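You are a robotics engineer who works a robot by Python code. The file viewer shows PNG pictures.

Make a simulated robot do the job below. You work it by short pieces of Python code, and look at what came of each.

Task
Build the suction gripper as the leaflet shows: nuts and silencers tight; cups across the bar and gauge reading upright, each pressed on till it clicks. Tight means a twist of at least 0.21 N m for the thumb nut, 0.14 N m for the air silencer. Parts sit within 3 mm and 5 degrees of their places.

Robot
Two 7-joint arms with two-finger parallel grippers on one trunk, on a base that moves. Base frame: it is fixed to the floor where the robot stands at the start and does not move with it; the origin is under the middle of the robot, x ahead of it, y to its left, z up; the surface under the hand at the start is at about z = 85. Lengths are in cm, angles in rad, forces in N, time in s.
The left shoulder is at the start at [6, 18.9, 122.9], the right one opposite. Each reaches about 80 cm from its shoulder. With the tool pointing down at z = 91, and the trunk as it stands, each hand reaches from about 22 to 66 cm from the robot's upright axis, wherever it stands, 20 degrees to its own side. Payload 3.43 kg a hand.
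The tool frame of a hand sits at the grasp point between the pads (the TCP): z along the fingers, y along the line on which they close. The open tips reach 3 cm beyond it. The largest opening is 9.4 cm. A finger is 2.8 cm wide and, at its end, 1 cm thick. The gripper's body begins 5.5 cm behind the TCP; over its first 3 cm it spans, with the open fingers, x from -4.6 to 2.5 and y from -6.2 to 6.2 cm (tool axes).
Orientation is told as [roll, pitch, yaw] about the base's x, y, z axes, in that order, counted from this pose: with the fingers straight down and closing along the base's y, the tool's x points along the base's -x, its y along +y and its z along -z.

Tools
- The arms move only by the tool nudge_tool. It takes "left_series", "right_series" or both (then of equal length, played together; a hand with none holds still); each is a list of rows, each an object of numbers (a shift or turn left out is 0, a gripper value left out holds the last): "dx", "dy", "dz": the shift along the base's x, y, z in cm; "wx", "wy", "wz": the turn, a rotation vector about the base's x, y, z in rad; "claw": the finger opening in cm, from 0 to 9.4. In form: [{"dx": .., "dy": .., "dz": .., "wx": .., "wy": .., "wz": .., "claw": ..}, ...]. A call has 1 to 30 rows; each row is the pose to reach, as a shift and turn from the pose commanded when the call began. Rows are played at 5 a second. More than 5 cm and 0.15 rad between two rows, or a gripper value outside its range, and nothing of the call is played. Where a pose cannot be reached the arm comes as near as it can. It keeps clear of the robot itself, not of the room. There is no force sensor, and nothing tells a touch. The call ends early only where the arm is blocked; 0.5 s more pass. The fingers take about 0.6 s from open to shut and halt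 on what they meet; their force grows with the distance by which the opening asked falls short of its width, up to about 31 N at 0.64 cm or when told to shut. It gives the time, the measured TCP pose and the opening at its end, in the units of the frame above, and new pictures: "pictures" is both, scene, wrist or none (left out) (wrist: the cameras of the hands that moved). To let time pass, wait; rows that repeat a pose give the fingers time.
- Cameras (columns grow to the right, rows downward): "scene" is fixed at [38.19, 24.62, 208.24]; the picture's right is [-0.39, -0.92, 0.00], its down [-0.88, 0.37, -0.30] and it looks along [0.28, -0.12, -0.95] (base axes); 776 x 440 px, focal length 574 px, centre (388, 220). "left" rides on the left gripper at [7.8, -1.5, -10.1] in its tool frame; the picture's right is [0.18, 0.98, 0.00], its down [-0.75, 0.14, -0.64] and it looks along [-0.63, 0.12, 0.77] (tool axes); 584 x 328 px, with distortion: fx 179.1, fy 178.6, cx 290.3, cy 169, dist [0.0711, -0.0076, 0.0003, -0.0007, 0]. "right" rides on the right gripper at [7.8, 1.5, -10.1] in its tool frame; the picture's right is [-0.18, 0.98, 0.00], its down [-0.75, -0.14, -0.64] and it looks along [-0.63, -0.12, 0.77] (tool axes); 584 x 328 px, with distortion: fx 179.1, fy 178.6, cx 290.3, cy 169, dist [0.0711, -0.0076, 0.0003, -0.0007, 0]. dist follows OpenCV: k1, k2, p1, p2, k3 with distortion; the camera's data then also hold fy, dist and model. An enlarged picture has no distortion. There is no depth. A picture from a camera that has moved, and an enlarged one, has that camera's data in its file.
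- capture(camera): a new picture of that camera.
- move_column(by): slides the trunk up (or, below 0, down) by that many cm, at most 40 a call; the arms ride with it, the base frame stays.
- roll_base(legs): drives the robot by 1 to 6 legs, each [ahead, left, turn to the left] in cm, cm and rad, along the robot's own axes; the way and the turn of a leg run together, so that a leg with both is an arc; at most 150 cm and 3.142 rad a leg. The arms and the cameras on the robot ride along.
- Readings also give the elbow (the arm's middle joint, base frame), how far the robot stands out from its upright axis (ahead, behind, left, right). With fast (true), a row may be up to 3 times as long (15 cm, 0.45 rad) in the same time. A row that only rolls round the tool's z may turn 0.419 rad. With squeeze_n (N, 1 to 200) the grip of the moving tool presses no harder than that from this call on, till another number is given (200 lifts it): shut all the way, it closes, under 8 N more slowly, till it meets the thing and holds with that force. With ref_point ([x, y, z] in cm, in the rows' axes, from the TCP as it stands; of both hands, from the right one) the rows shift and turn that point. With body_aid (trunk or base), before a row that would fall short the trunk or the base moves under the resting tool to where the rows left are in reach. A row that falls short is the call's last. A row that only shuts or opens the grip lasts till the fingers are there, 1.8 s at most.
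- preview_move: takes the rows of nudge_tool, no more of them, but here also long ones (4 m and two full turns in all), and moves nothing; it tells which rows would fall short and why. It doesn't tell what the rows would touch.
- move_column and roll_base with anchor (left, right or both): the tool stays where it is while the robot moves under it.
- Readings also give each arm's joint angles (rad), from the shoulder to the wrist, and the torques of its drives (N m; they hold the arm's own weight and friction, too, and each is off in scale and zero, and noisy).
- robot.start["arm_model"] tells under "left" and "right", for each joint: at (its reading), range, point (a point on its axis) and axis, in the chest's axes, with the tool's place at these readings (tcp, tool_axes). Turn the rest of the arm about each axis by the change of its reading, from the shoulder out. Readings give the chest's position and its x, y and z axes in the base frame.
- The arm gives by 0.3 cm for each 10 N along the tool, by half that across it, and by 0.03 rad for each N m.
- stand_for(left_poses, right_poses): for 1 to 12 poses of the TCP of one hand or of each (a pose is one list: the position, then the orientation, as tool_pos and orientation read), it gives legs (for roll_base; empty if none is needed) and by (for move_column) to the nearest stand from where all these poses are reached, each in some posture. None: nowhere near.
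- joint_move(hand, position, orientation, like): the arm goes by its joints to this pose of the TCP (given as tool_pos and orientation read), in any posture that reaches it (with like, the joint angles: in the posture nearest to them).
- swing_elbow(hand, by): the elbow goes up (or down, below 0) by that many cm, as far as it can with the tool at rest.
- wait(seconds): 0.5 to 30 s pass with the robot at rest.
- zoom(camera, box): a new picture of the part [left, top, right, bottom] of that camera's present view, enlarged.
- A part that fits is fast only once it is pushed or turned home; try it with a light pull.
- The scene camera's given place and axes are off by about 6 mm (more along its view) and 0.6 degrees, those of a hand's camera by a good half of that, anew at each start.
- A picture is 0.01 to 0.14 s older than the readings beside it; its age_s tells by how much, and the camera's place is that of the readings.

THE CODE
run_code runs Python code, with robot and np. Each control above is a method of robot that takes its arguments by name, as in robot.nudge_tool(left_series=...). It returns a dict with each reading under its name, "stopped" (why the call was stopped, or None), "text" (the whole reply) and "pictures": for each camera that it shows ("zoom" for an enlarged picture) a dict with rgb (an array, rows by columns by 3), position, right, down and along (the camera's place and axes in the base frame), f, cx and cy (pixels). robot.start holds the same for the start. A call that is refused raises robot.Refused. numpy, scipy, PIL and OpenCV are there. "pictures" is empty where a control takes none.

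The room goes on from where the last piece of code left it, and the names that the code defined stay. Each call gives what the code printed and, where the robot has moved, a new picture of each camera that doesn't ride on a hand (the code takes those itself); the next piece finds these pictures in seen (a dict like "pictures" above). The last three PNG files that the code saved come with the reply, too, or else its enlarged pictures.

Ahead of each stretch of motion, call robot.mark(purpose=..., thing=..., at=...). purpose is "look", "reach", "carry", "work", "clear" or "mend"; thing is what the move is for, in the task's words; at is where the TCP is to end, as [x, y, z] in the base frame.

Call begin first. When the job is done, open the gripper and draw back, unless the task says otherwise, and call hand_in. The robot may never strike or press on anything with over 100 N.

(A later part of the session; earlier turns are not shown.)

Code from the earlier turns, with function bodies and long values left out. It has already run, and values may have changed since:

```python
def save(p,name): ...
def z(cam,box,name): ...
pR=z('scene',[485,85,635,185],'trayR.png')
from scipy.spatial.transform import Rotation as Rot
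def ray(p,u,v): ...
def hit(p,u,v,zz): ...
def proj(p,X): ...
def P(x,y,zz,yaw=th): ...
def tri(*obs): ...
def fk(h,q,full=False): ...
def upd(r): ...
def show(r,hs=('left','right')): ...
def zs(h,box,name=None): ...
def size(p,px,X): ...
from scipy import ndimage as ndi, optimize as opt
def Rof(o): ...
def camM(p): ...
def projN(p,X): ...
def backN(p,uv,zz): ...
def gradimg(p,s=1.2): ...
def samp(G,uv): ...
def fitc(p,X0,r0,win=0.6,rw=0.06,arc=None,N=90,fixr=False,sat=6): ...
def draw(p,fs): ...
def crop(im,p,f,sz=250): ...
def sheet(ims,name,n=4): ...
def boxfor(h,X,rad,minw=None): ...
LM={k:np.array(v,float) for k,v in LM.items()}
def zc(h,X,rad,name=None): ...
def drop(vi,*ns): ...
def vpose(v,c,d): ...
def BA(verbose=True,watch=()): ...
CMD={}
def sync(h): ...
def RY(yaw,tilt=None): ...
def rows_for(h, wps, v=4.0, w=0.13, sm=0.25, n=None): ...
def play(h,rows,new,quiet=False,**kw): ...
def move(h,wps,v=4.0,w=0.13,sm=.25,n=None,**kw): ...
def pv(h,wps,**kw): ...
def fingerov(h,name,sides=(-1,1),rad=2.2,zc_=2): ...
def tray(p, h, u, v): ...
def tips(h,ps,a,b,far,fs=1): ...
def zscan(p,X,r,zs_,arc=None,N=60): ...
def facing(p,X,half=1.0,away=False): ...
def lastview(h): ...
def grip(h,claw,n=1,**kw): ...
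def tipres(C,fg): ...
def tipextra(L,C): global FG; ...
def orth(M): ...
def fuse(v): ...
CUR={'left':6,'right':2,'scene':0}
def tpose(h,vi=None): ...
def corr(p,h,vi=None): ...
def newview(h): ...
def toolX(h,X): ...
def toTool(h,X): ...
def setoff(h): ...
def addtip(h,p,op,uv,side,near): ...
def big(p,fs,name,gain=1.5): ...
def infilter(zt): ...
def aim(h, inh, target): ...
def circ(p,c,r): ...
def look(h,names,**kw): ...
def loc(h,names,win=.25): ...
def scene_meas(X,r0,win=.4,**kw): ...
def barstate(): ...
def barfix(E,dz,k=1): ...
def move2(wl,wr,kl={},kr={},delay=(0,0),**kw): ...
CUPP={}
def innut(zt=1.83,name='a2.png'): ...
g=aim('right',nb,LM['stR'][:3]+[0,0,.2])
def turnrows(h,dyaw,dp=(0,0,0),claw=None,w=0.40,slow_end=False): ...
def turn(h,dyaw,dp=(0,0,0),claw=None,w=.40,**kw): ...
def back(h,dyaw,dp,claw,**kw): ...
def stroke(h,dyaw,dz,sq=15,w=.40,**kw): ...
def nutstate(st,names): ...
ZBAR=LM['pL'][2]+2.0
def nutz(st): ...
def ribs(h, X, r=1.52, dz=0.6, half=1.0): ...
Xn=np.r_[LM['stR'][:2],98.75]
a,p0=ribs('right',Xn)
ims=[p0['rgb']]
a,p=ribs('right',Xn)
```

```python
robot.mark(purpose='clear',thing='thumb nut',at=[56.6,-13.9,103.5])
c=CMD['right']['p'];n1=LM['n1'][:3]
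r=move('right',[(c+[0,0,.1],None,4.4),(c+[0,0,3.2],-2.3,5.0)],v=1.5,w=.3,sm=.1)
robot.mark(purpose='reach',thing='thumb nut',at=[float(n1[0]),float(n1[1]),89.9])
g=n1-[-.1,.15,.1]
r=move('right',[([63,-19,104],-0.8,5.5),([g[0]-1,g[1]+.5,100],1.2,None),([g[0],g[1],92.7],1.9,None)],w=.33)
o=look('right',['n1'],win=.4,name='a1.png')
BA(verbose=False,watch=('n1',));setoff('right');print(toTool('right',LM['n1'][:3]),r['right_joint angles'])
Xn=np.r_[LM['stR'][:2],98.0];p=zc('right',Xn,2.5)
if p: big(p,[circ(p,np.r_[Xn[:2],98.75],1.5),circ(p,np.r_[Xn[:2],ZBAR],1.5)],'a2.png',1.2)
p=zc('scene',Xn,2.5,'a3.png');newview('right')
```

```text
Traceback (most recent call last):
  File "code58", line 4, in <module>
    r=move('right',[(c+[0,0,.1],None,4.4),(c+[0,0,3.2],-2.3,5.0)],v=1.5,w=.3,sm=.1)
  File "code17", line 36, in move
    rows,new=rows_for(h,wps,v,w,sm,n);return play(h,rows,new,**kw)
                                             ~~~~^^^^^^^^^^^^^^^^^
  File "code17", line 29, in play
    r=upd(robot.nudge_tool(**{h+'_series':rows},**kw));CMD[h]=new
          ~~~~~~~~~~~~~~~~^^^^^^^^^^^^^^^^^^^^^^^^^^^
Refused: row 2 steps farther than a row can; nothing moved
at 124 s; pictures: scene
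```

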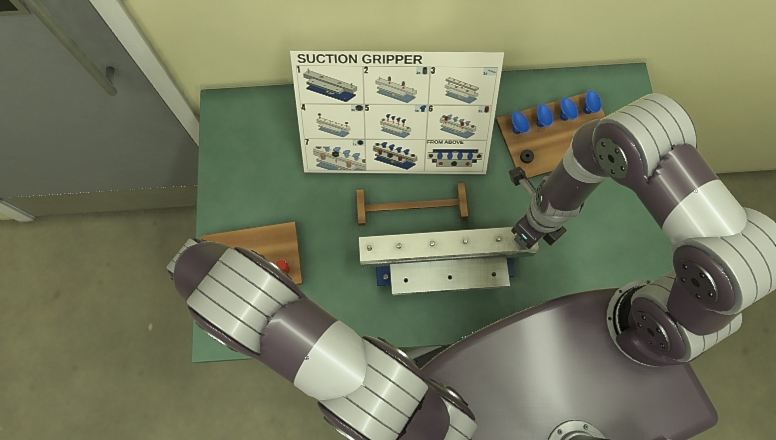

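```python
def release_move(h,claw,wps,**kw):
    k={a:kw.pop(a) for a in('v','w','sm','n') if a in kw}
    CMD[h]['claw']=claw;rows,new=rows_for(h,wps,**k)
    return play(h,[dict(claw=float(claw))]+rows,new,**kw)
robot.mark(purpose='reach',thing='thumb nut',at=[float(n1[0]),float(n1[1]),89.9])
g=n1-[-.1,.15,.1]
r=release_move('right',4.4,[(c+[0,0,3.5],-2.5,5.0),([63,-19,104.5],-0.9,5.5),([g[0]-1,g[1]+.5,100],1.1,None),([g[0],g[1],92.7],1.9,None)],v=2.5,w=.3,fast=True)
o=look('right',['n1'],win=.4,name='a1.png')
BA(verbose=False,watch=('n1',));setoff('right');print(toTool('right',LM['n1'][:3]),r['right_joint angles'])
Xn=np.r_[LM['stR'][:2],98.0];p=zc('right',Xn,2.5)
if p: big(p,[circ(p,np.r_[Xn[:2],98.75],1.5),circ(p,np.r_[Xn[:2],ZBAR],1.5)],'a2.png',1.2)
p=zc('scene',Xn,2.5,'a3.png');newview('right')
```

```text
t 129.1 right [75.26, -25.88, 92.92] yaw 1.900 err [-0.166  0.195  0.22 ] [-4.359 -5.745  9.012] open 5.42 q7 -2.131 tau [0.12, -21.27, -11.08, -2.39, -0.14, -0.15, 0.02] 
42 n1 [ 75.333 -25.927  88.066] d [ 0.008 -0.002] r 0.437 inl 0.71
n1 [ 75.327 -25.926  88.066] sd [0.026 0.025 0.146]
cost 90.9 obs 173 bad []
off [-0.17   0.157  0.154] rot [-3.366 -5.493  7.234]
[ 0.007 -0.045  4.788] [0.222, 1.021, 0.536, 1.201, 0.0, 0.375, -2.131]
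at 129 s; pictures: scene, a2.png, a3.png, right.png
```

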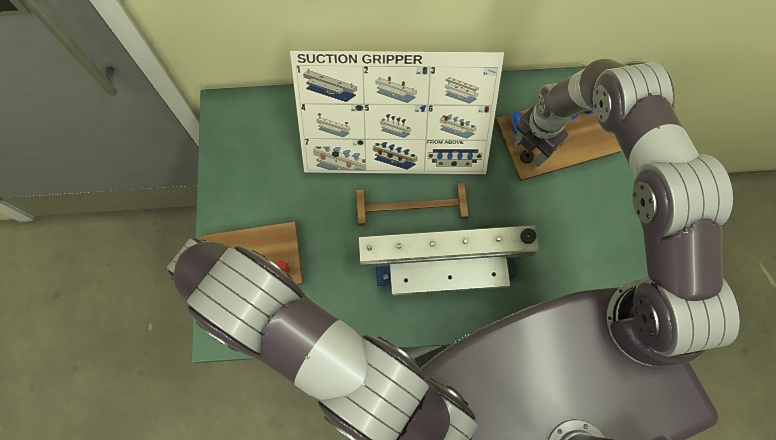

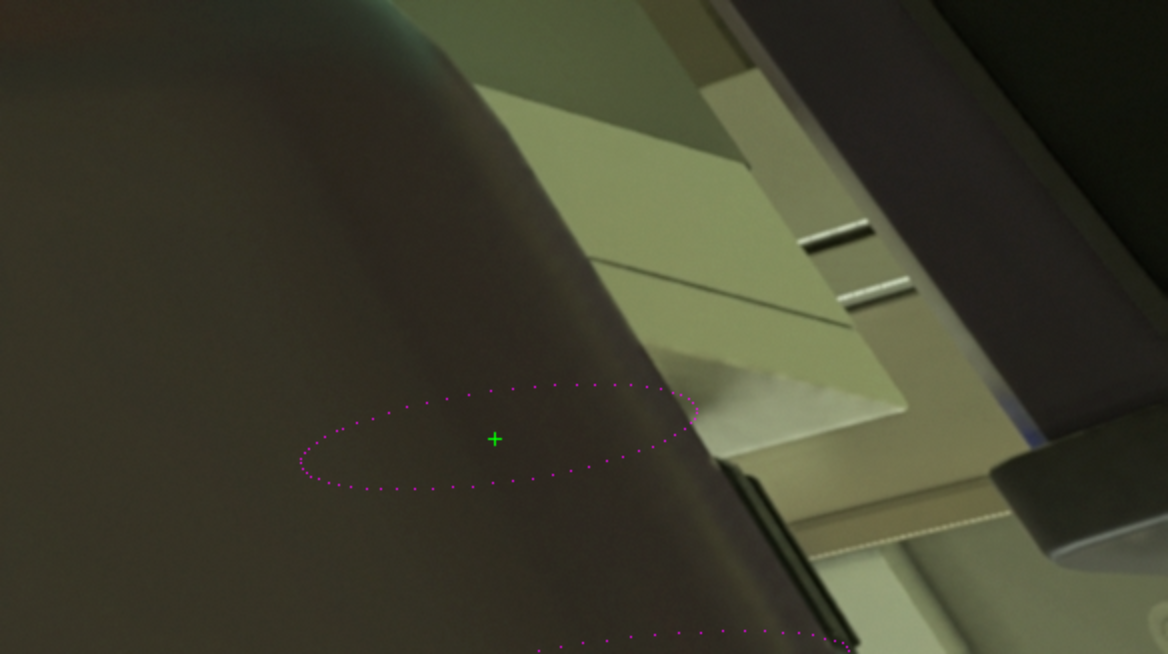

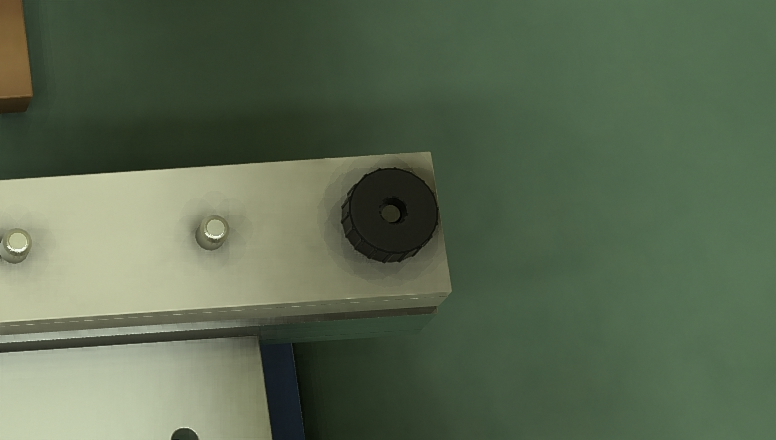

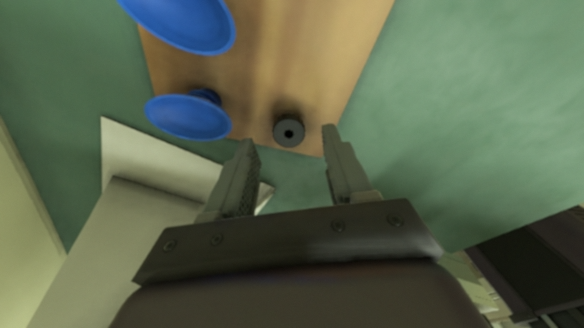

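```python
pT=zc('right',LM['n1'][:3]+[-1,-2,-1],7,'a1.png')
pS=corr(zs('scene',[495,105,625,185]),'scene',0);pS0=corr(pR,'scene',0);save(pR,'a2.png')
CUPP['v42']=zc('right',[82.3,-28,89],6,'a3.png')
```

```text
at 129 s; pictures: a1.png, a2.png, a3.png
```

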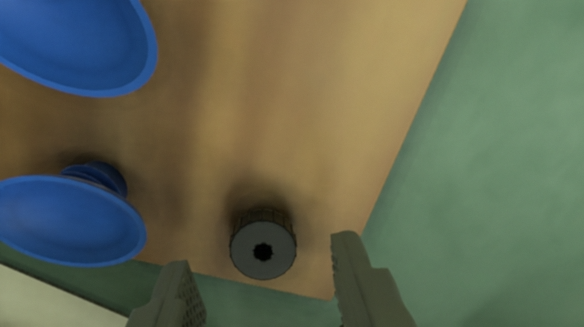

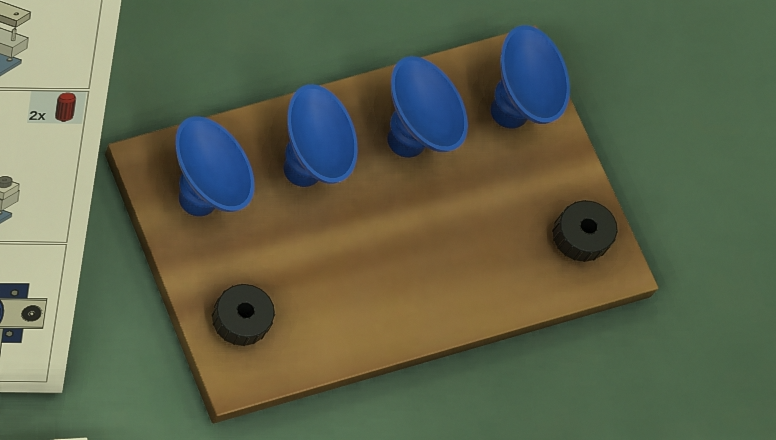

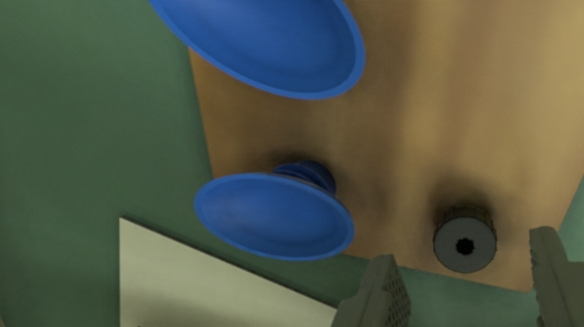

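```python
for zz in(86.2,86.5,86.8,87.1):
    A,B=backN(pS0,[[112,146],[219,415]],zz);d=(B-A)/np.linalg.norm(B-A);n=np.array([-d[1],d[0],0])
    C=backN(pS0,[[657,288]],zz)[0];d2=(C-B)/np.linalg.norm(C-B);n2_=np.array([-d2[1],d2[0],0])
    print(zz,(backN(pT,[[140,261],[330,299]],zz)-A)@n,(backN(pT,[[466,2],[365,228]],zz)-B)@n2_)
```

```text
86.2 [-0.338 -0.117] [-0.114 -0.19 ]
86.5 [-0.036  0.18 ] [0.095 0.02 ]
86.8 [0.265 0.478] [0.303 0.23 ]
87.1 [0.566 0.775] [0.512 0.439]
at 129 s; pictures: none, as the robot has not moved
```

```python
g=aim('right',[0,0,1.7],LM['n1'][:3])
r=move('right',[(g+[0,0,1.3],None,4.4),(g,None,4.1)],v=1.3)
r=grip('right',0,squeeze_n=15)
zt=toTool('right',LM['n1'][:3])[2] if newview('right') else 0;print(zt)
nh,_,_=innut(zt)
t=LM['stL'][:3]-[-.17,.15,.15];c=CMD['right']['p']
robot.mark(purpose='carry',thing='thumb nut',at=[float(t[0]),float(t[1]),101.2])
wp=[(c+[-.3,0,5],None,None),([72.5,-17,105],2.3,None),([t[0],t[1]-3,106],3.45,None),([t[0],t[1],105.7],3.58,None)]
pv('right',wp)
r=move('right',wp)
o=look('right',['stL','h1','h2','h3','sp1','sp2','g'],win=.3,name='a1.png',rw=.1)
```

```text
t 130.3 right [75.29, -26.08, 89.72] yaw 1.900 err [-0.197 -0.003  0.108] [-1.591  1.572 -3.001] open 4.15 q7 -2.121 tau [0.95, -21.05, -11.27, -3.09, -0.03, -0.18, -0.11] 
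t 131.2 right [75.31, -26.02, 89.9] yaw 1.900 err [-0.177  0.057  0.288] [-3.807  1.873 -2.004] open 2.92 q7 -2.114 tau [0.07, -21.87, -11.56, -2.56, -0.08, 0.07, -0.05] 
1.753924517242662
hole [-0.081 -0.021  1.754] 0.433 0.71 outer [-0.103 -0.01   1.754] 1.462 0.63
17 every row is in reach
t 135.1 right [66.99, 16.36, 105.8] yaw 3.580 err [-0.103  0.035  0.1  ] [ 2.717  1.271 -1.815] open 2.92 q7 -2.812 tau [-0.06, -20.53, -13.47, -4.16, -0.02, 0.08, 0.04] 
44 stL [66.957 16.508 98.354] d [0.034 0.033] r 0.300 inl 1.00
44 h1 [58.599 11.97  93.948] d [0.03  0.028] r 0.474 inl 0.79
44 h2 [55.673  3.459 93.947] d [0.034 0.027] r 0.454 inl 0.89
44 h3 [52.883 -5.129 93.947] d [ 0.173 -0.063] r 0.539 inl 0.00
44 sp1 [65.108 10.702 98.16 ] d [ 0.233 -0.143] r 0.272 inl 0.50
44 sp2 [62.768  4.471 98.16 ] d [ 0.065 -0.046] r 0.326 inl 0.84
g out of view
  dropped h3
  dropped sp1
at 135 s; pictures: scene, a2.png, right.png, a1.png
```

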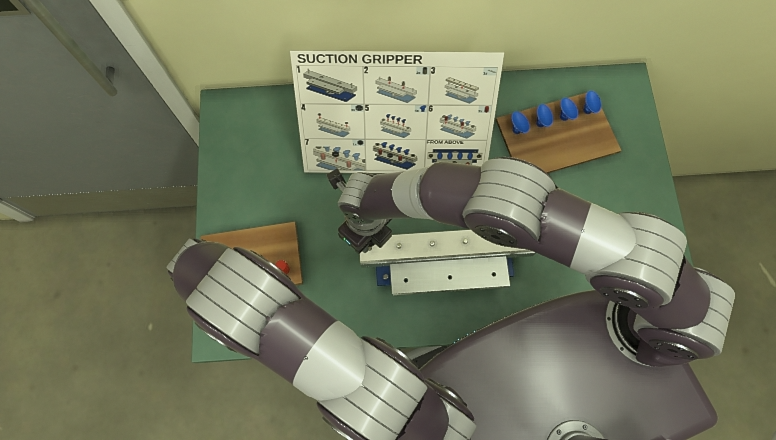

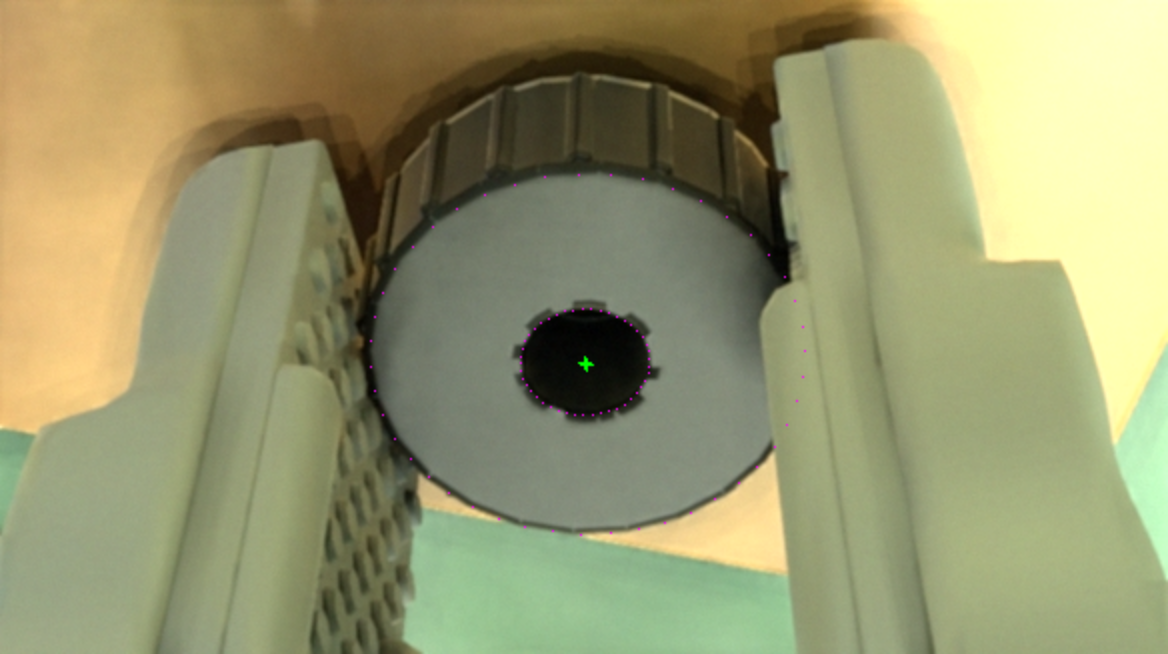

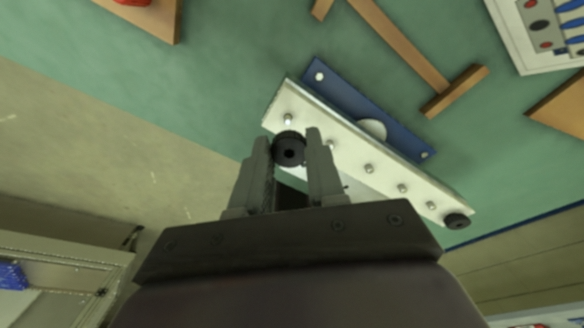

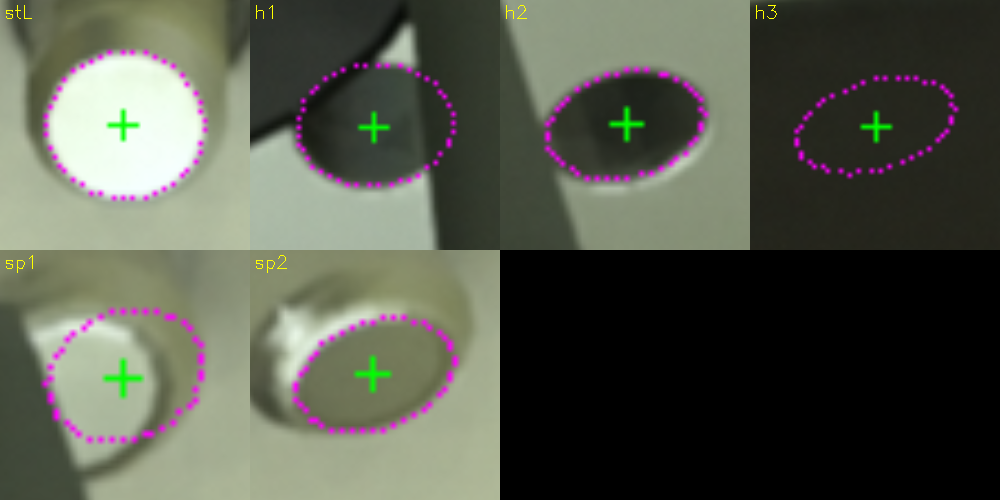

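```python
drop(CUR['right'],'h1')
BA(verbose=False);setoff('right')
nb=np.array([-.09,-.01,zt+1.6])
g=aim('right',nb,LM['stL'][:3]+[0,0,.3]);print(g-CMD['right']['p'])
r=move('right',[(g+[0,0,1],None,None),(g,None,None)],v=1.2)
o=look('right',['h1','h2','sp2','sp3','sp4'],win=.2,name='a1.png',rw=.1);BA(verbose=False);setoff('right')
print('stud in tool',toTool('right',LM['stL'][:3]),nb)
def sideview(X,name='a2.png',cs=()):
    newview('left');p=zc('left',X,2.5);big(p,[circ(p,c,r_) for c,r_ in cs],name,1.3);return p
p=sideview(LM['stL'][:3],cs=[(LM['stL'][:3],.3)]);p=zc('right',np.r_[LM['stR'][:2],98.],2.5,'a3.png')
```

```text
cost 94.8 obs 176 bad []
off [-0.059 -0.001  0.089] rot [ 2.308  1.616 -1.868]
[-0.016  0.175 -3.783]
t 136.6 right [66.89, 16.81, 101.96] yaw 3.580 err [-0.187  0.31   0.043] [ 2.719  1.268 -3.815] open 2.92 q7 -2.803 tau [0.61, -22.25, -12.73, -3.59, -0.07, -0.13, -0.1] 
45 h1 [58.599 12.102 93.946] d [0.028 0.16 ] r 0.455 inl 0.66
45 h2 [55.734  3.591 93.945] d [0.094 0.158] r 0.427 inl 0.44
45 sp2 [62.759  4.63  98.16 ] d [0.025 0.163] r 0.329 inl 0.88
45 sp3 [60.581 -1.671 98.156] d [0.016 0.172] r 0.329 inl 0.84
45 sp4 [58.411 -7.962 98.163] d [0.029 0.228] r 0.330 inl 0.82
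  dropped h2
cost 100.2 obs 180 bad []
off [-0.156  0.19   0.088] rot [ 1.455  1.128 -3.093]
stud in tool [-0.078  0.193  3.658] [-0.09  -0.01   3.354]
at 137 s; pictures: scene, left.png, a2.png, a3.png
```

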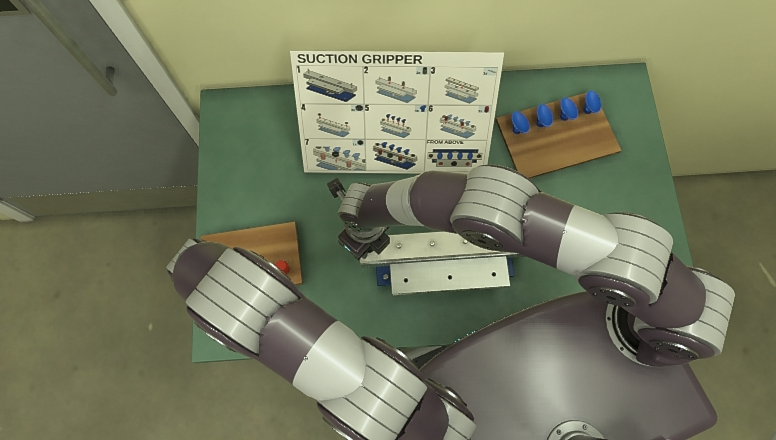

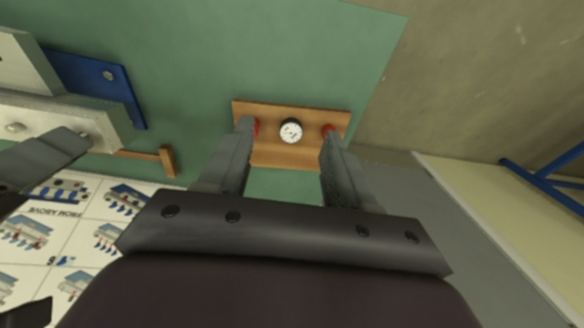

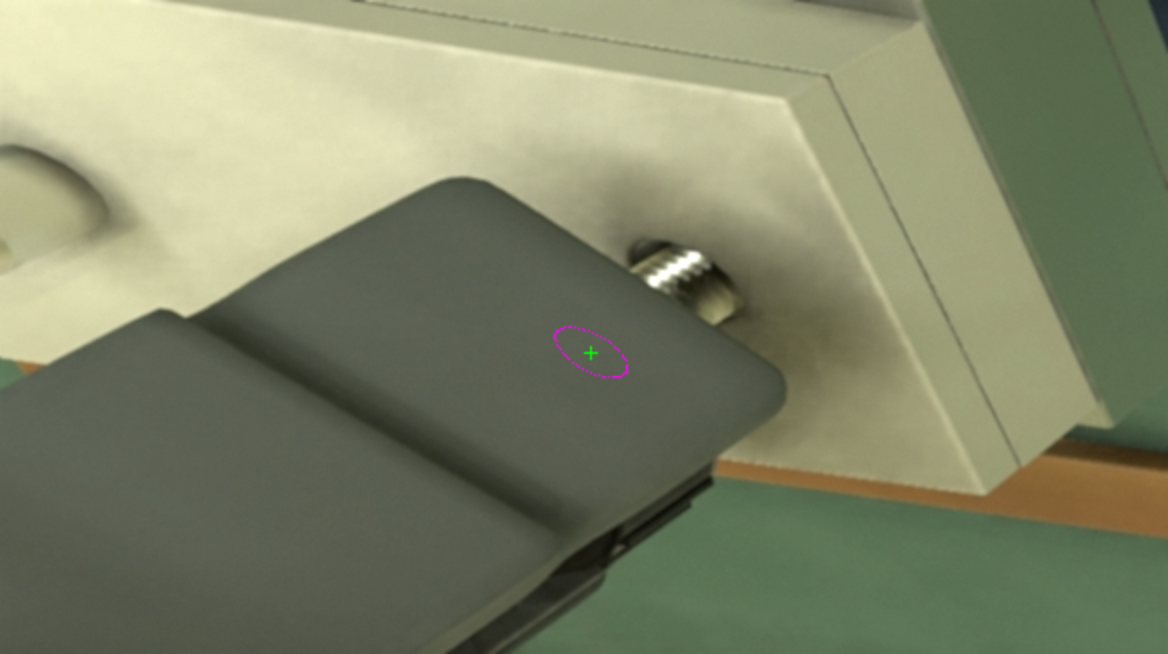

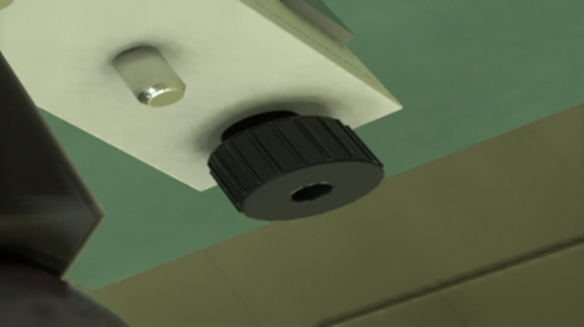

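```python
for n in('sp1','sp2','sp3','sp4'): LM[n][3]=.33
def align(h,inh,X,names,tol=.08,dz=0.15,tries=3):
    for k in range(tries):
        e=toTool(h,X)-inh;print('miss',e)
        if np.hypot(*e[:2])<tol: return True
        g=aim(h,inh,np.array(X)+[0,0,dz]);c=CMD[h]['p'];g[:2]=c[:2]+(g[:2]-c[:2])*.8
        move(h,[(g,None,None)],n=2);loc(h,names,win=.2)
    e=toTool(h,X)-inh;print('miss',e);return np.hypot(*e[:2])<tol
ok=align('right',nb,LM['stL'][:3],['h1','sp2','sp3','sp4'])
if ok:
    robot.mark(purpose='work',thing='thumb nut',at=[66.9,16.5,100.4])
    g=aim('right',nb,LM['stL'][:3]-[0,0,.75])
    r=move('right',[(g,None,None)],n=5)
    loc('right',['h1','sp2','sp3','sp4'],win=.2);print('stud in tool',toTool('right',LM['stL'][:3]),nb);o=innut(zt)
```

```text
miss [0.012 0.203 0.304]
t 137.2 right [66.99, 16.46, 101.91] yaw 3.580 err [-0.163  0.103  0.148] [ 2.719  1.268 -3.815] open 2.92 q7 -2.806 tau [0.33, -21.75, -12.81, -3.24, -0.13, -0.16, -0.03] 
cost 100.8 obs 184 bad []
off [-0.169  0.178  0.099] rot [ 2.111  1.194 -3.298]
miss [0.019 0.036 0.162]
t 138.6 right [66.93, 16.5, 100.95] yaw 3.580 err [-0.256  0.167  0.099] [ 1.873  3.081 -3.818] open 2.92 q7 -2.812 tau [1.03, -23.09, -13.47, -4.23, -0.26, -0.62, -0.03] 
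cost 102.8 obs 187 bad []
off [-0.191  0.171  0.12 ] rot [ 1.699  3.13  -3.767]
stud in tool [-0.061 -0.008  2.626] [-0.09  -0.01   3.354]
hole [-0.113 -0.008  1.754] 0.458 0.54 outer [-0.072 -0.052  1.754] 1.465 0.41
at 139 s; pictures: scene, a1.png, right.png, a2.png
```

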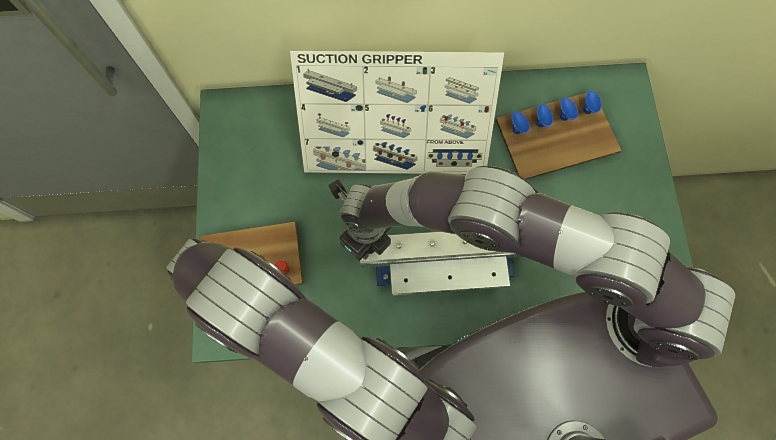

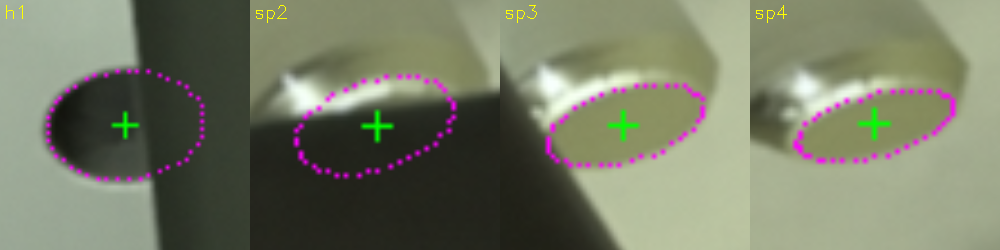

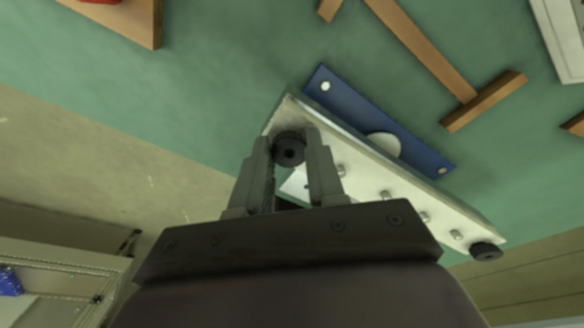

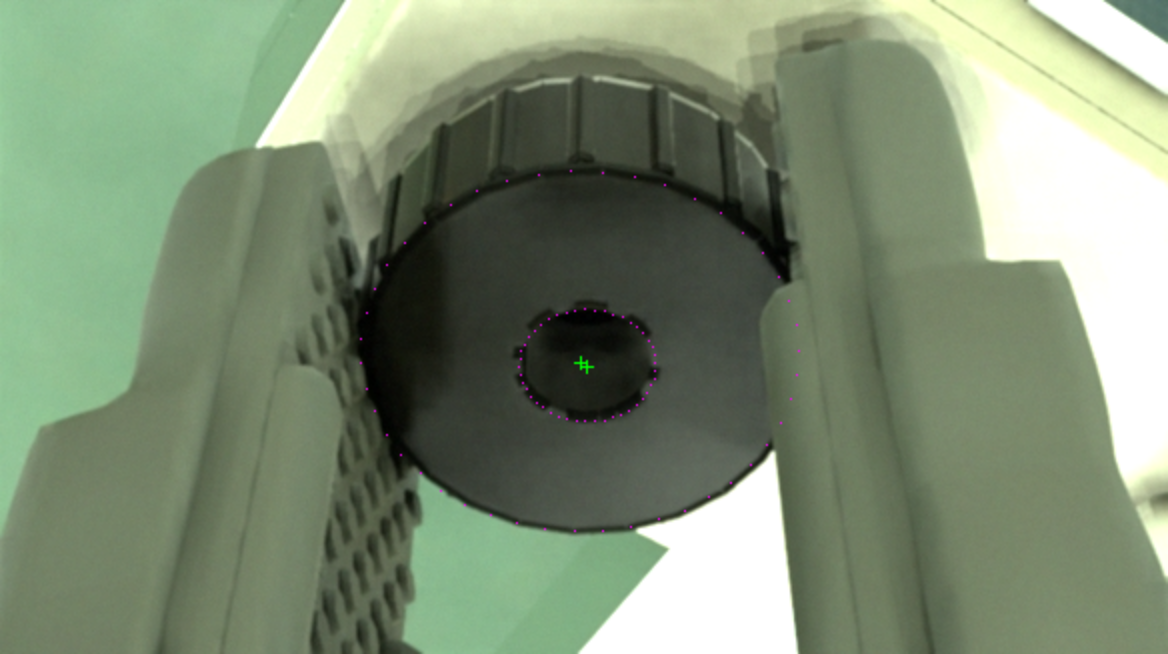

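```python
def pturn(h,dyaw,dz=0,piv=(0,0),w=.4,pre=0.,**kw):
    rows,new=turnrows(h,dyaw,(0,0,dz),None,w);R=CMD[h]['R'];v=R@np.r_[piv[0],piv[1],0]
    for i,row in enumerate(rows):
        d=v-Rot.from_rotvec([0,0,row['wz']]).as_matrix()@v;row['dx']=float(d[0]);row['dy']=float(d[1]);row['dz']+=pre*min(1,(i+1)/3)
    new['p']=CMD[h]['p']+[rows[-1]['dx'],rows[-1]['dy'],rows[-1]['dz']]
    return play(h,rows,new,**kw)
def toolpic(h,zt=2.3,rad=2.4):
    newview(h);return zc(h,toolX(h,[0,0,zt])[0],rad)
def pair(a,b,name='a3.png',gain=2.):
    sheet([np.clip(i['rgb']*gain,0,255).astype(np.uint8) for i in(a,b)],name,2)
p0=toolpic('right')
r=pturn('right',-5.65,dz=-.11,piv=(-.08,0),pre=-.15,w=.38)
NM=['h1','h2','sp1','sp2','sp3','sp4']
loc('right',NM,win=.2);print(toTool('right',LM['stL'][:3]));nutz('stL');pair(p0,toolpic('right'))
```

```text
t 142.2 right [66.94, 16.54, 100.94] yaw -2.070 err [-0.212  0.171  0.349] [ 2.4    4.386 -3.   ] open 2.92 q7 2.836 tau [1.47, -20.76, -13.04, -4.01, -0.23, -0.58, -0.05] 
cost 102.8 obs 187 bad []
off [-0.178  0.165  0.295] rot [ 2.554  3.996 -3.181]
[-0.061 -0.007  2.542]
nut top z [99.183 99.176] to go 0.84 tool z of top 1.71 inl 0.94 0.68
at 142 s; pictures: scene, a2.png, right.png, a3.png
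```

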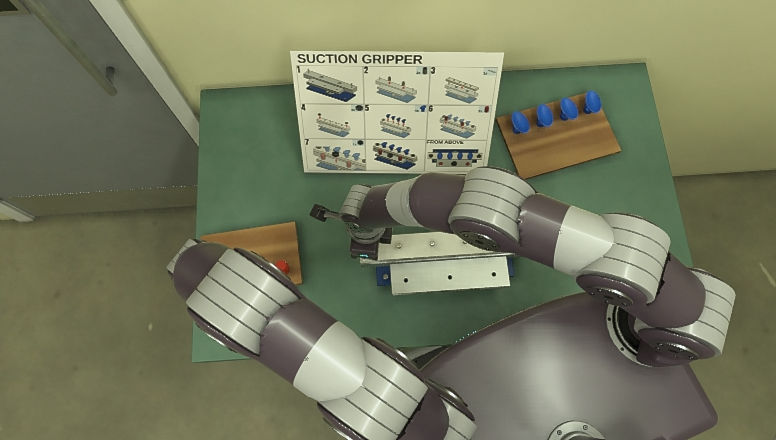

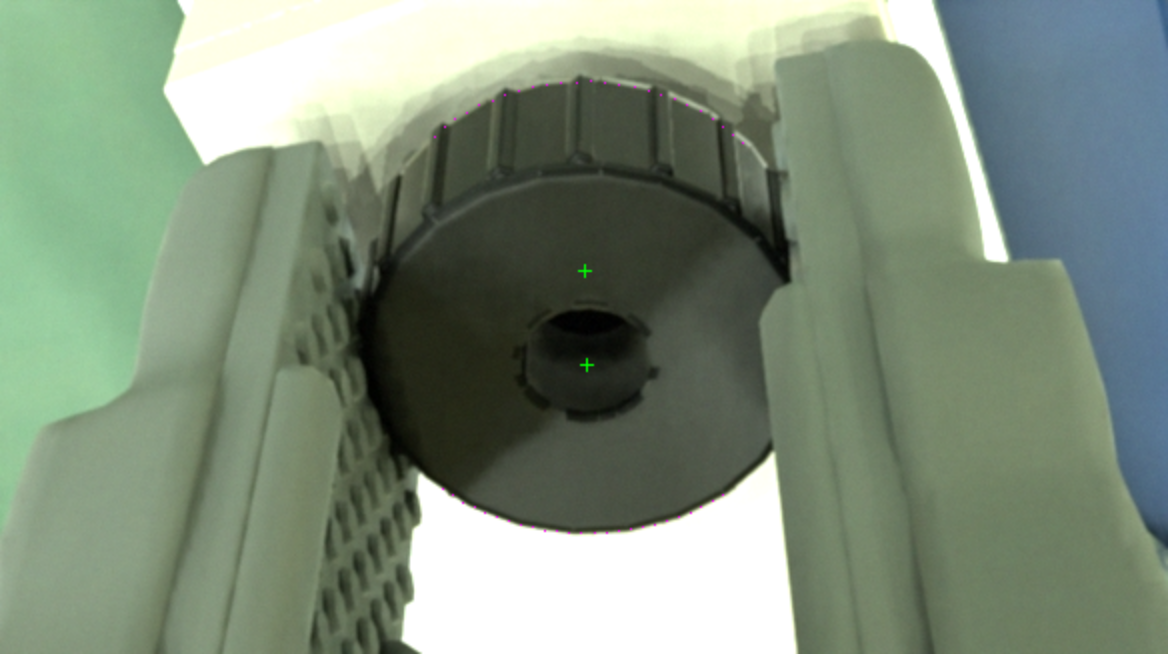

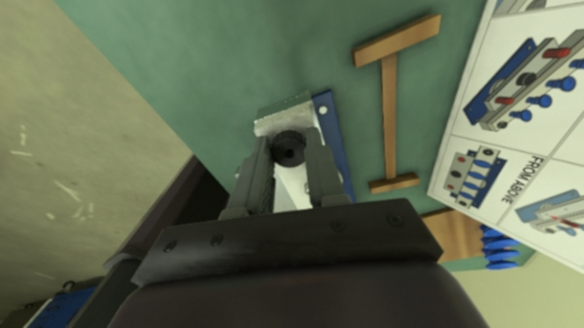

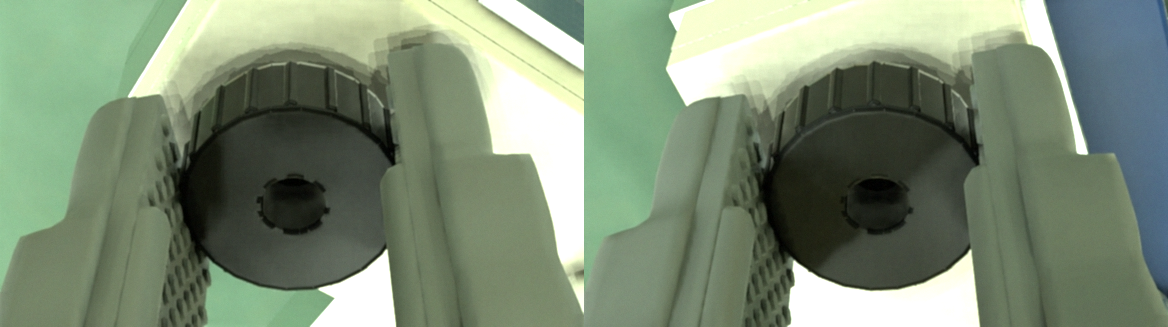

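```python
def regrip(h,dyaw,dp,claw,sq=15):
    rows,new=turnrows(h,dyaw,dp,claw,.41)
    rows=[dict(claw=float(claw))]+rows+[dict(rows[-1],claw=0.)];new['claw']=0
    return play(h,rows,new,squeeze_n=sq)
ims=[]
for k in range(3):
    regrip('right',5.65,(-.06,-.08,.18) if k==0 else (0,0,0),4.0)
    loc('right',['sp3','sp4'],win=.2);s=toTool('right',LM['stL'][:3]);print('stud',s);nutz('stL');p0=toolpic('right')
    pturn('right',-5.65,dz=-.11,piv=s[:2])
    p1=toolpic('right');nutz('stL');ims+=[np.clip(i['rgb']*2.,0,255).astype(np.uint8) for i in(p0,p1)]
sheet(ims,'a3.png',2)
```

```text
t 146.8 right [66.92, 16.41, 100.96] yaw 3.580 err [-0.172  0.121  0.189] [-2.289 -2.181  2.184] open 2.86 q7 -2.806 tau [0.33, -20.86, -12.58, -3.24, -0.16, 0.75, -0.09] 
cost 103.4 obs 189 bad []
off [-0.139  0.226  0.116] rot [-0.885 -2.461  0.91 ]
stud [-0.038  0.007  2.542]
nut top z [99.171 99.212] to go 0.85 tool z of top 1.70 inl 1.00 0.78
t 150.4 right [66.9, 16.47, 100.89] yaw -2.070 err [-0.172  0.167  0.229] [ 5.269 -2.87   1.   ] open 2.85 q7 2.838 tau [0.33, -18.75, -10.72, -2.77, -0.01, 0.38, -0.06] 
nut top z [99.036 99.069] to go 0.71 tool z of top 1.79 inl 1.00 0.70
t 155.4 right [66.93, 16.42, 100.87] yaw 3.580 err [-0.142  0.117  0.209] [ 3.991 -1.438  2.19 ] open 2.74 q7 -2.813 tau [-0.25, -21.21, -13.37, -3.9, 0.22, -0.01, -0.06] 
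cost 105.2 obs 191 bad []
off [-0.075  0.211  0.184] rot [ 3.926 -0.84   1.855]
stud [-0.082  0.003  2.499]
nut top z [99.054 99.073] to go 0.72 tool z of top 1.78 inl 0.98 0.70
t 159.0 right [66.93, 16.45, 100.7] yaw -2.070 err [-0.106  0.111  0.149] [-2.157  2.312  1.998] open 2.75 q7 2.843 tau [0.34, -20.96, -13.1, -3.7, 0.2, 0.23, 0.02] 
nut top z [99.087 99.121] to go 0.76 tool z of top 1.60 inl 0.98 0.58
t 163.8 right [66.94, 16.42, 100.78] yaw 3.580 err [-0.096  0.081  0.229] [4.099 3.032 2.183] open 2.82 q7 -2.817 tau [-0.77, -21.49, -13.22, -4.23, 0.06, -0.23, -0.04] 
cost 109.1 obs 192 bad []
off [-0.104  0.189  0.162] rot [4.551 3.07  1.712]
stud [-0.023  0.051  2.365]
nut top z [98.913 98.911] to go 0.57 tool z of top 1.80 inl 0.96 0.80
t 167.4 right [66.89, 16.52, 100.55] yaw -2.070 err [-0.113  0.192  0.109] [4.148 3.434 1.005] open 2.73 q7 2.834 tau [-0.82, -21.65, -13.75, -4.12, 0.12, -0.08, -0.1] 
nut top z [98.793 98.794] to go 0.45 tool z of top 1.74 inl 0.96 0.76
at 167 s; pictures: scene, right.png, a2.png, a3.png
```

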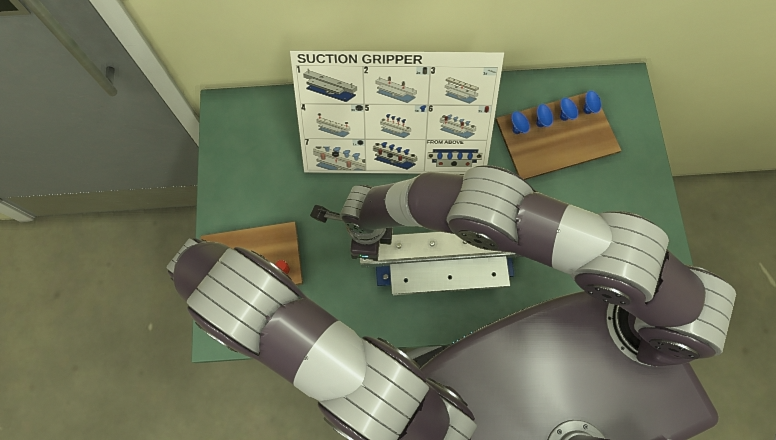

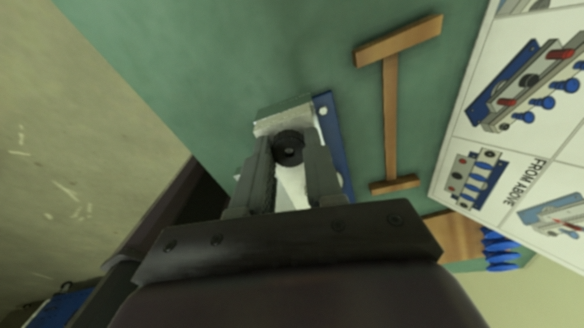

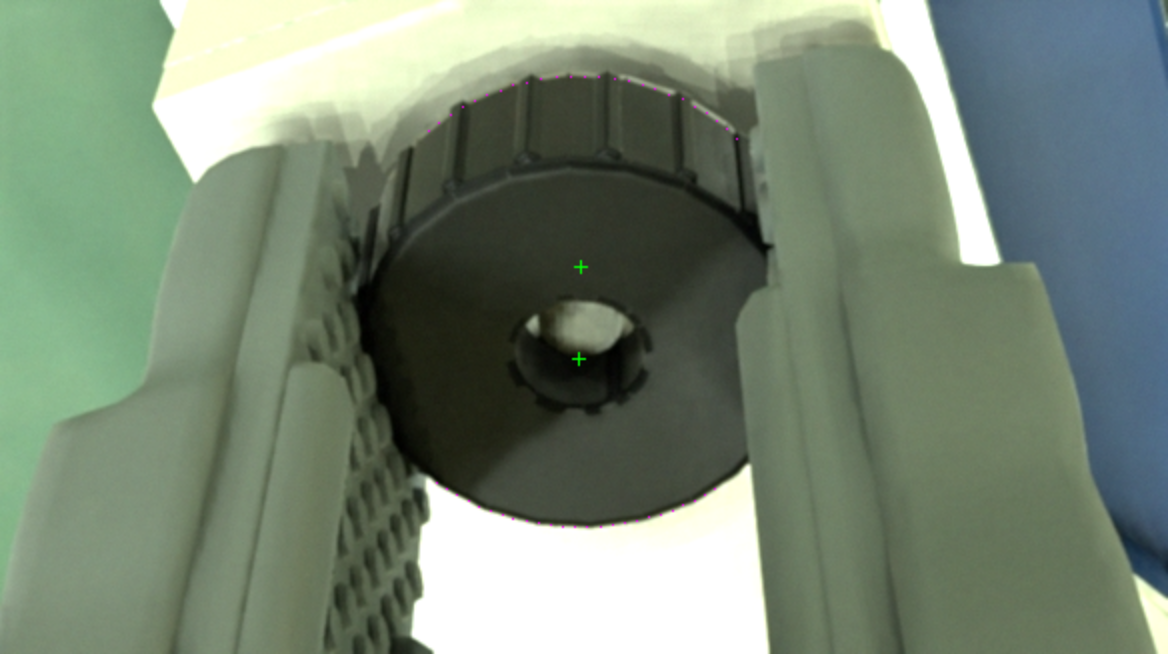

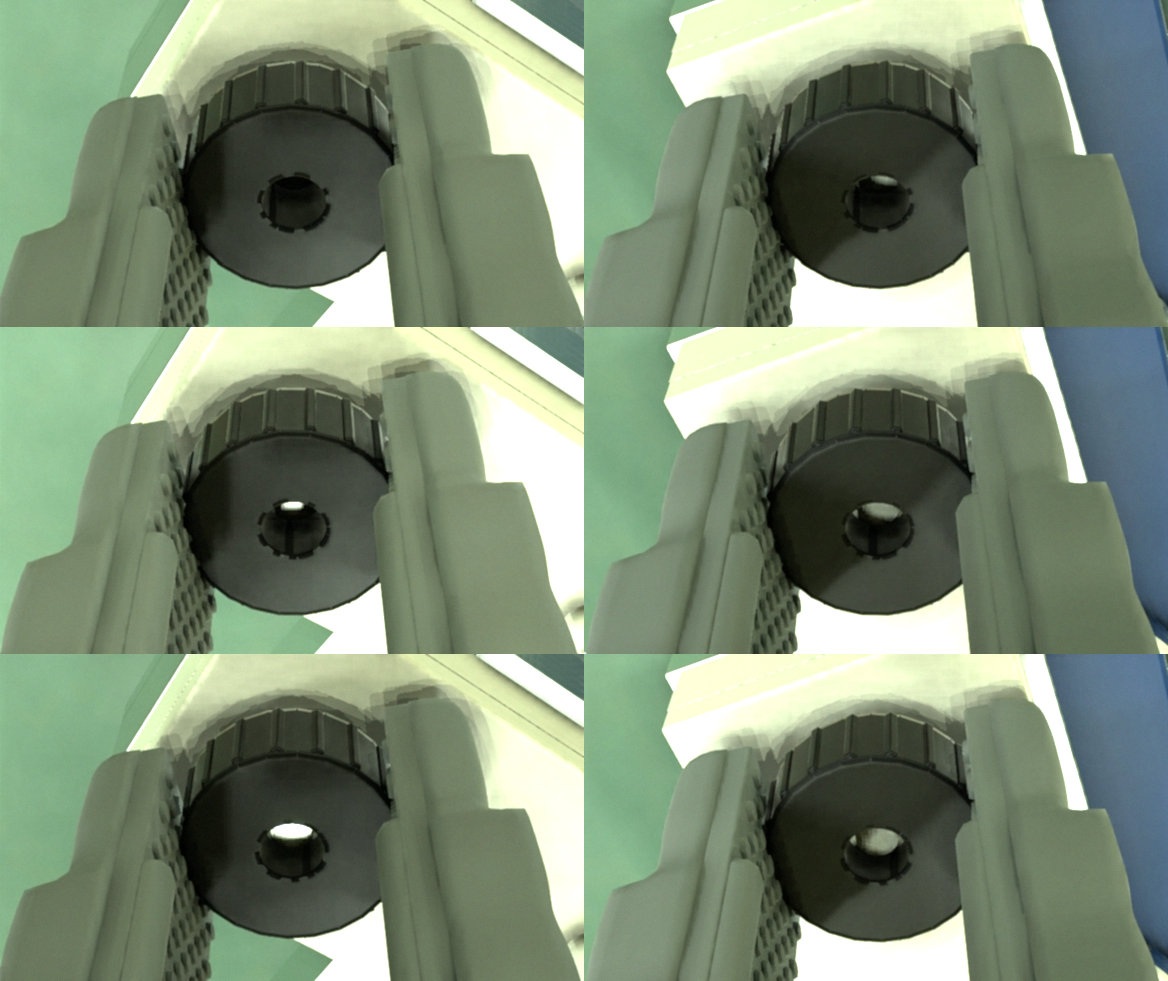

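```python
def toolribs(h,c,r=1.52,half=.9):
    newview(h);p=zc(h,toolX(h,c)[0],2.4);a=np.linspace(-half,half,360)-.19*(1 if h=='left' else -1);im=np.asarray(p['rgb'],float)
    pr=np.mean([samp(im,projN(p,toolX(h,np.c_[c[0]+r*np.cos(a),c[1]+r*np.sin(a),0*a+c[2]+d]))).mean(1) for d in np.linspace(-.25,.25,7)],0)
    pr=ndi.gaussian_filter1d(pr,2)-ndi.gaussian_filter1d(pr,25)
    return np.array([a[i] for i in range(20,340) if pr[i]==pr[i-20:i+20].min() and pr[i]<-.5*pr.std()]),p
regrip('right',5.65,(0,0,0),4.0,sq=24)
loc('right',['sp3','sp4'],win=.2);s=toTool('right',LM['stL'][:3]);print('stud',s);nutz('stL')
cc=np.r_[s[:2],2.35];a,p0=toolribs('right',cc);print(a)
r=pturn('right',-2.4,dz=-.05,piv=s[:2],w=.3)
a,p1=toolribs('right',cc);print(a);pair(p0,p1)
```

```text
t 172.0 right [66.9, 16.43, 100.61] yaw 3.580 err [-0.103  0.102  0.169] [0.905 0.425 1.185] open 2.82 q7 -2.81 tau [-0.72, -21.63, -13.23, -4.12, 0.2, -0.22, -0.12] 
cost 109.9 obs 194 bad []
off [-0.119  0.129  0.178] rot [0.935 0.905 1.078]
stud [ 0.049 -0.003  2.27 ]
nut top z [98.83  98.858] to go 0.50 tool z of top 1.77 inl 1.00 0.72
[-0.595 -0.269  0.062  0.388  0.714]
t 174.3 right [66.92, 16.57, 100.59] yaw 1.180 err [-0.142  0.171  0.199] [-5.827 -6.248 -1.988] open 2.71 q7 -0.389 tau [0.16, -20.11, -12.13, -3.03, -0.07, 0.1, -0.05] 
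[-0.449 -0.098  0.238  0.579  0.909]
at 174 s; pictures: scene, a2.png, right.png, a3.png
```

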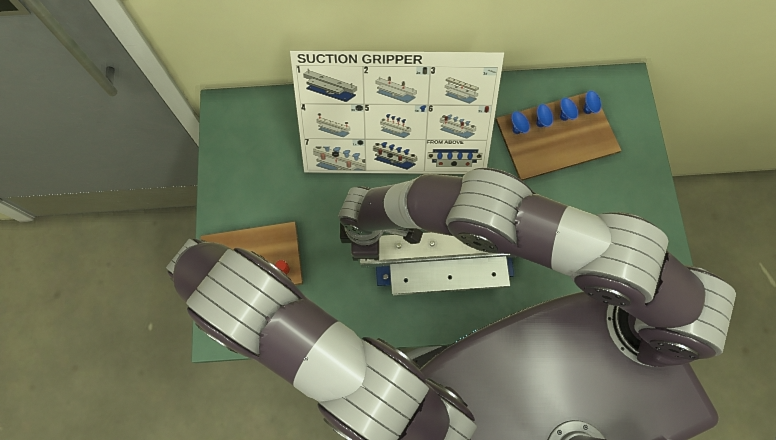

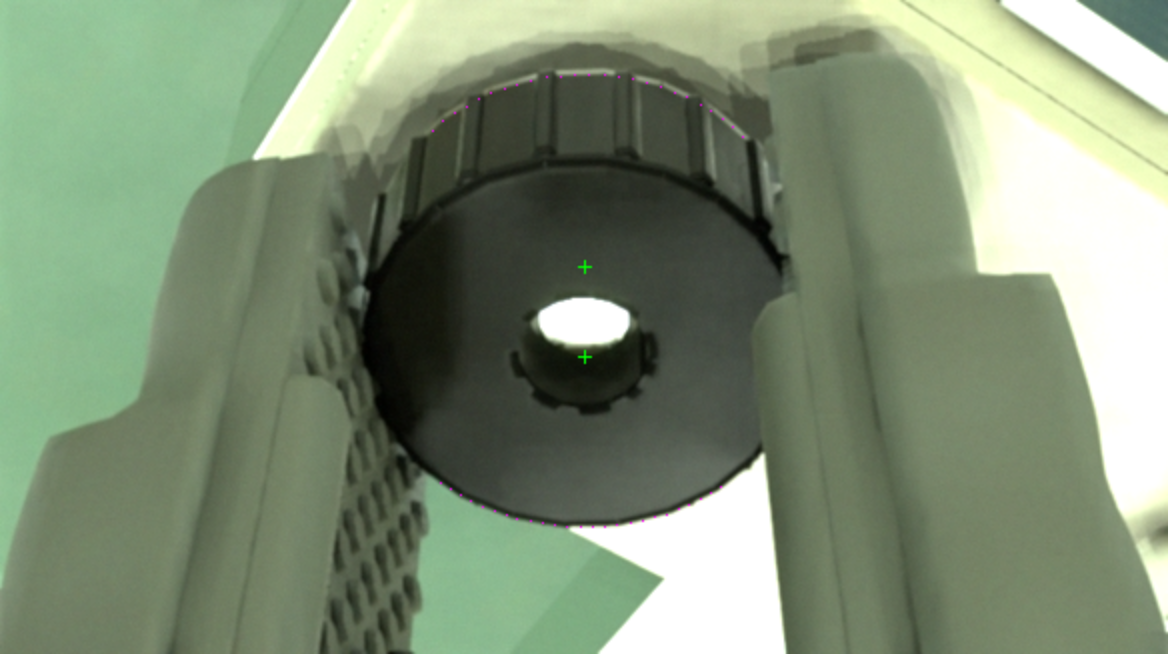

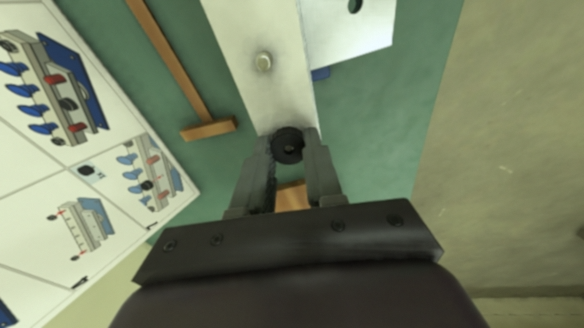

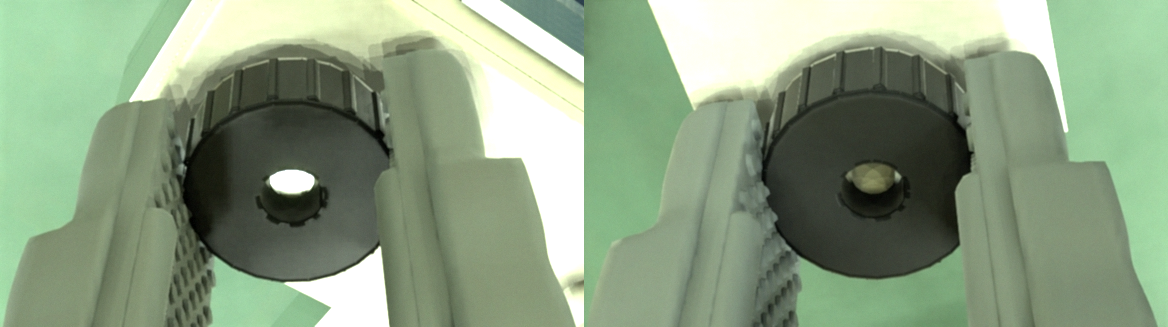

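```python
ps=[p1];a_prev=a
for k in range(3):
    r=pturn('right',-.9,dz=-.015,piv=(.1,0),w=.25)
    a,p1=toolribs('right',cc);print(a);ps.append(p1)
    d=np.median([x-a_prev[np.argmin(abs(a_prev-x))] for x in a]);print('rib shift',d);a_prev=a
    if abs(d)>.03 or r['right_joint torques'][6]>.15 or abs(r['right_opening']-2.71)>.05: break
sheet([np.clip(i['rgb']*2.,0,255).astype(np.uint8) for i in ps],'a3.png',2)
```

```text
t 175.9 right [66.96, 16.41, 100.62] yaw 0.280 err [-0.16   0.076  0.244] [-4.516 -2.368 10.997] open 2.82 q7 0.49 tau [0.17, -22.39, -12.97, -3.54, 0.31, -0.26, 0.52] 
[-0.565 -0.239  0.092  0.418  0.744]
rib shift -0.14038997214484683
at 176 s; pictures: scene, right.png, a3.png
```

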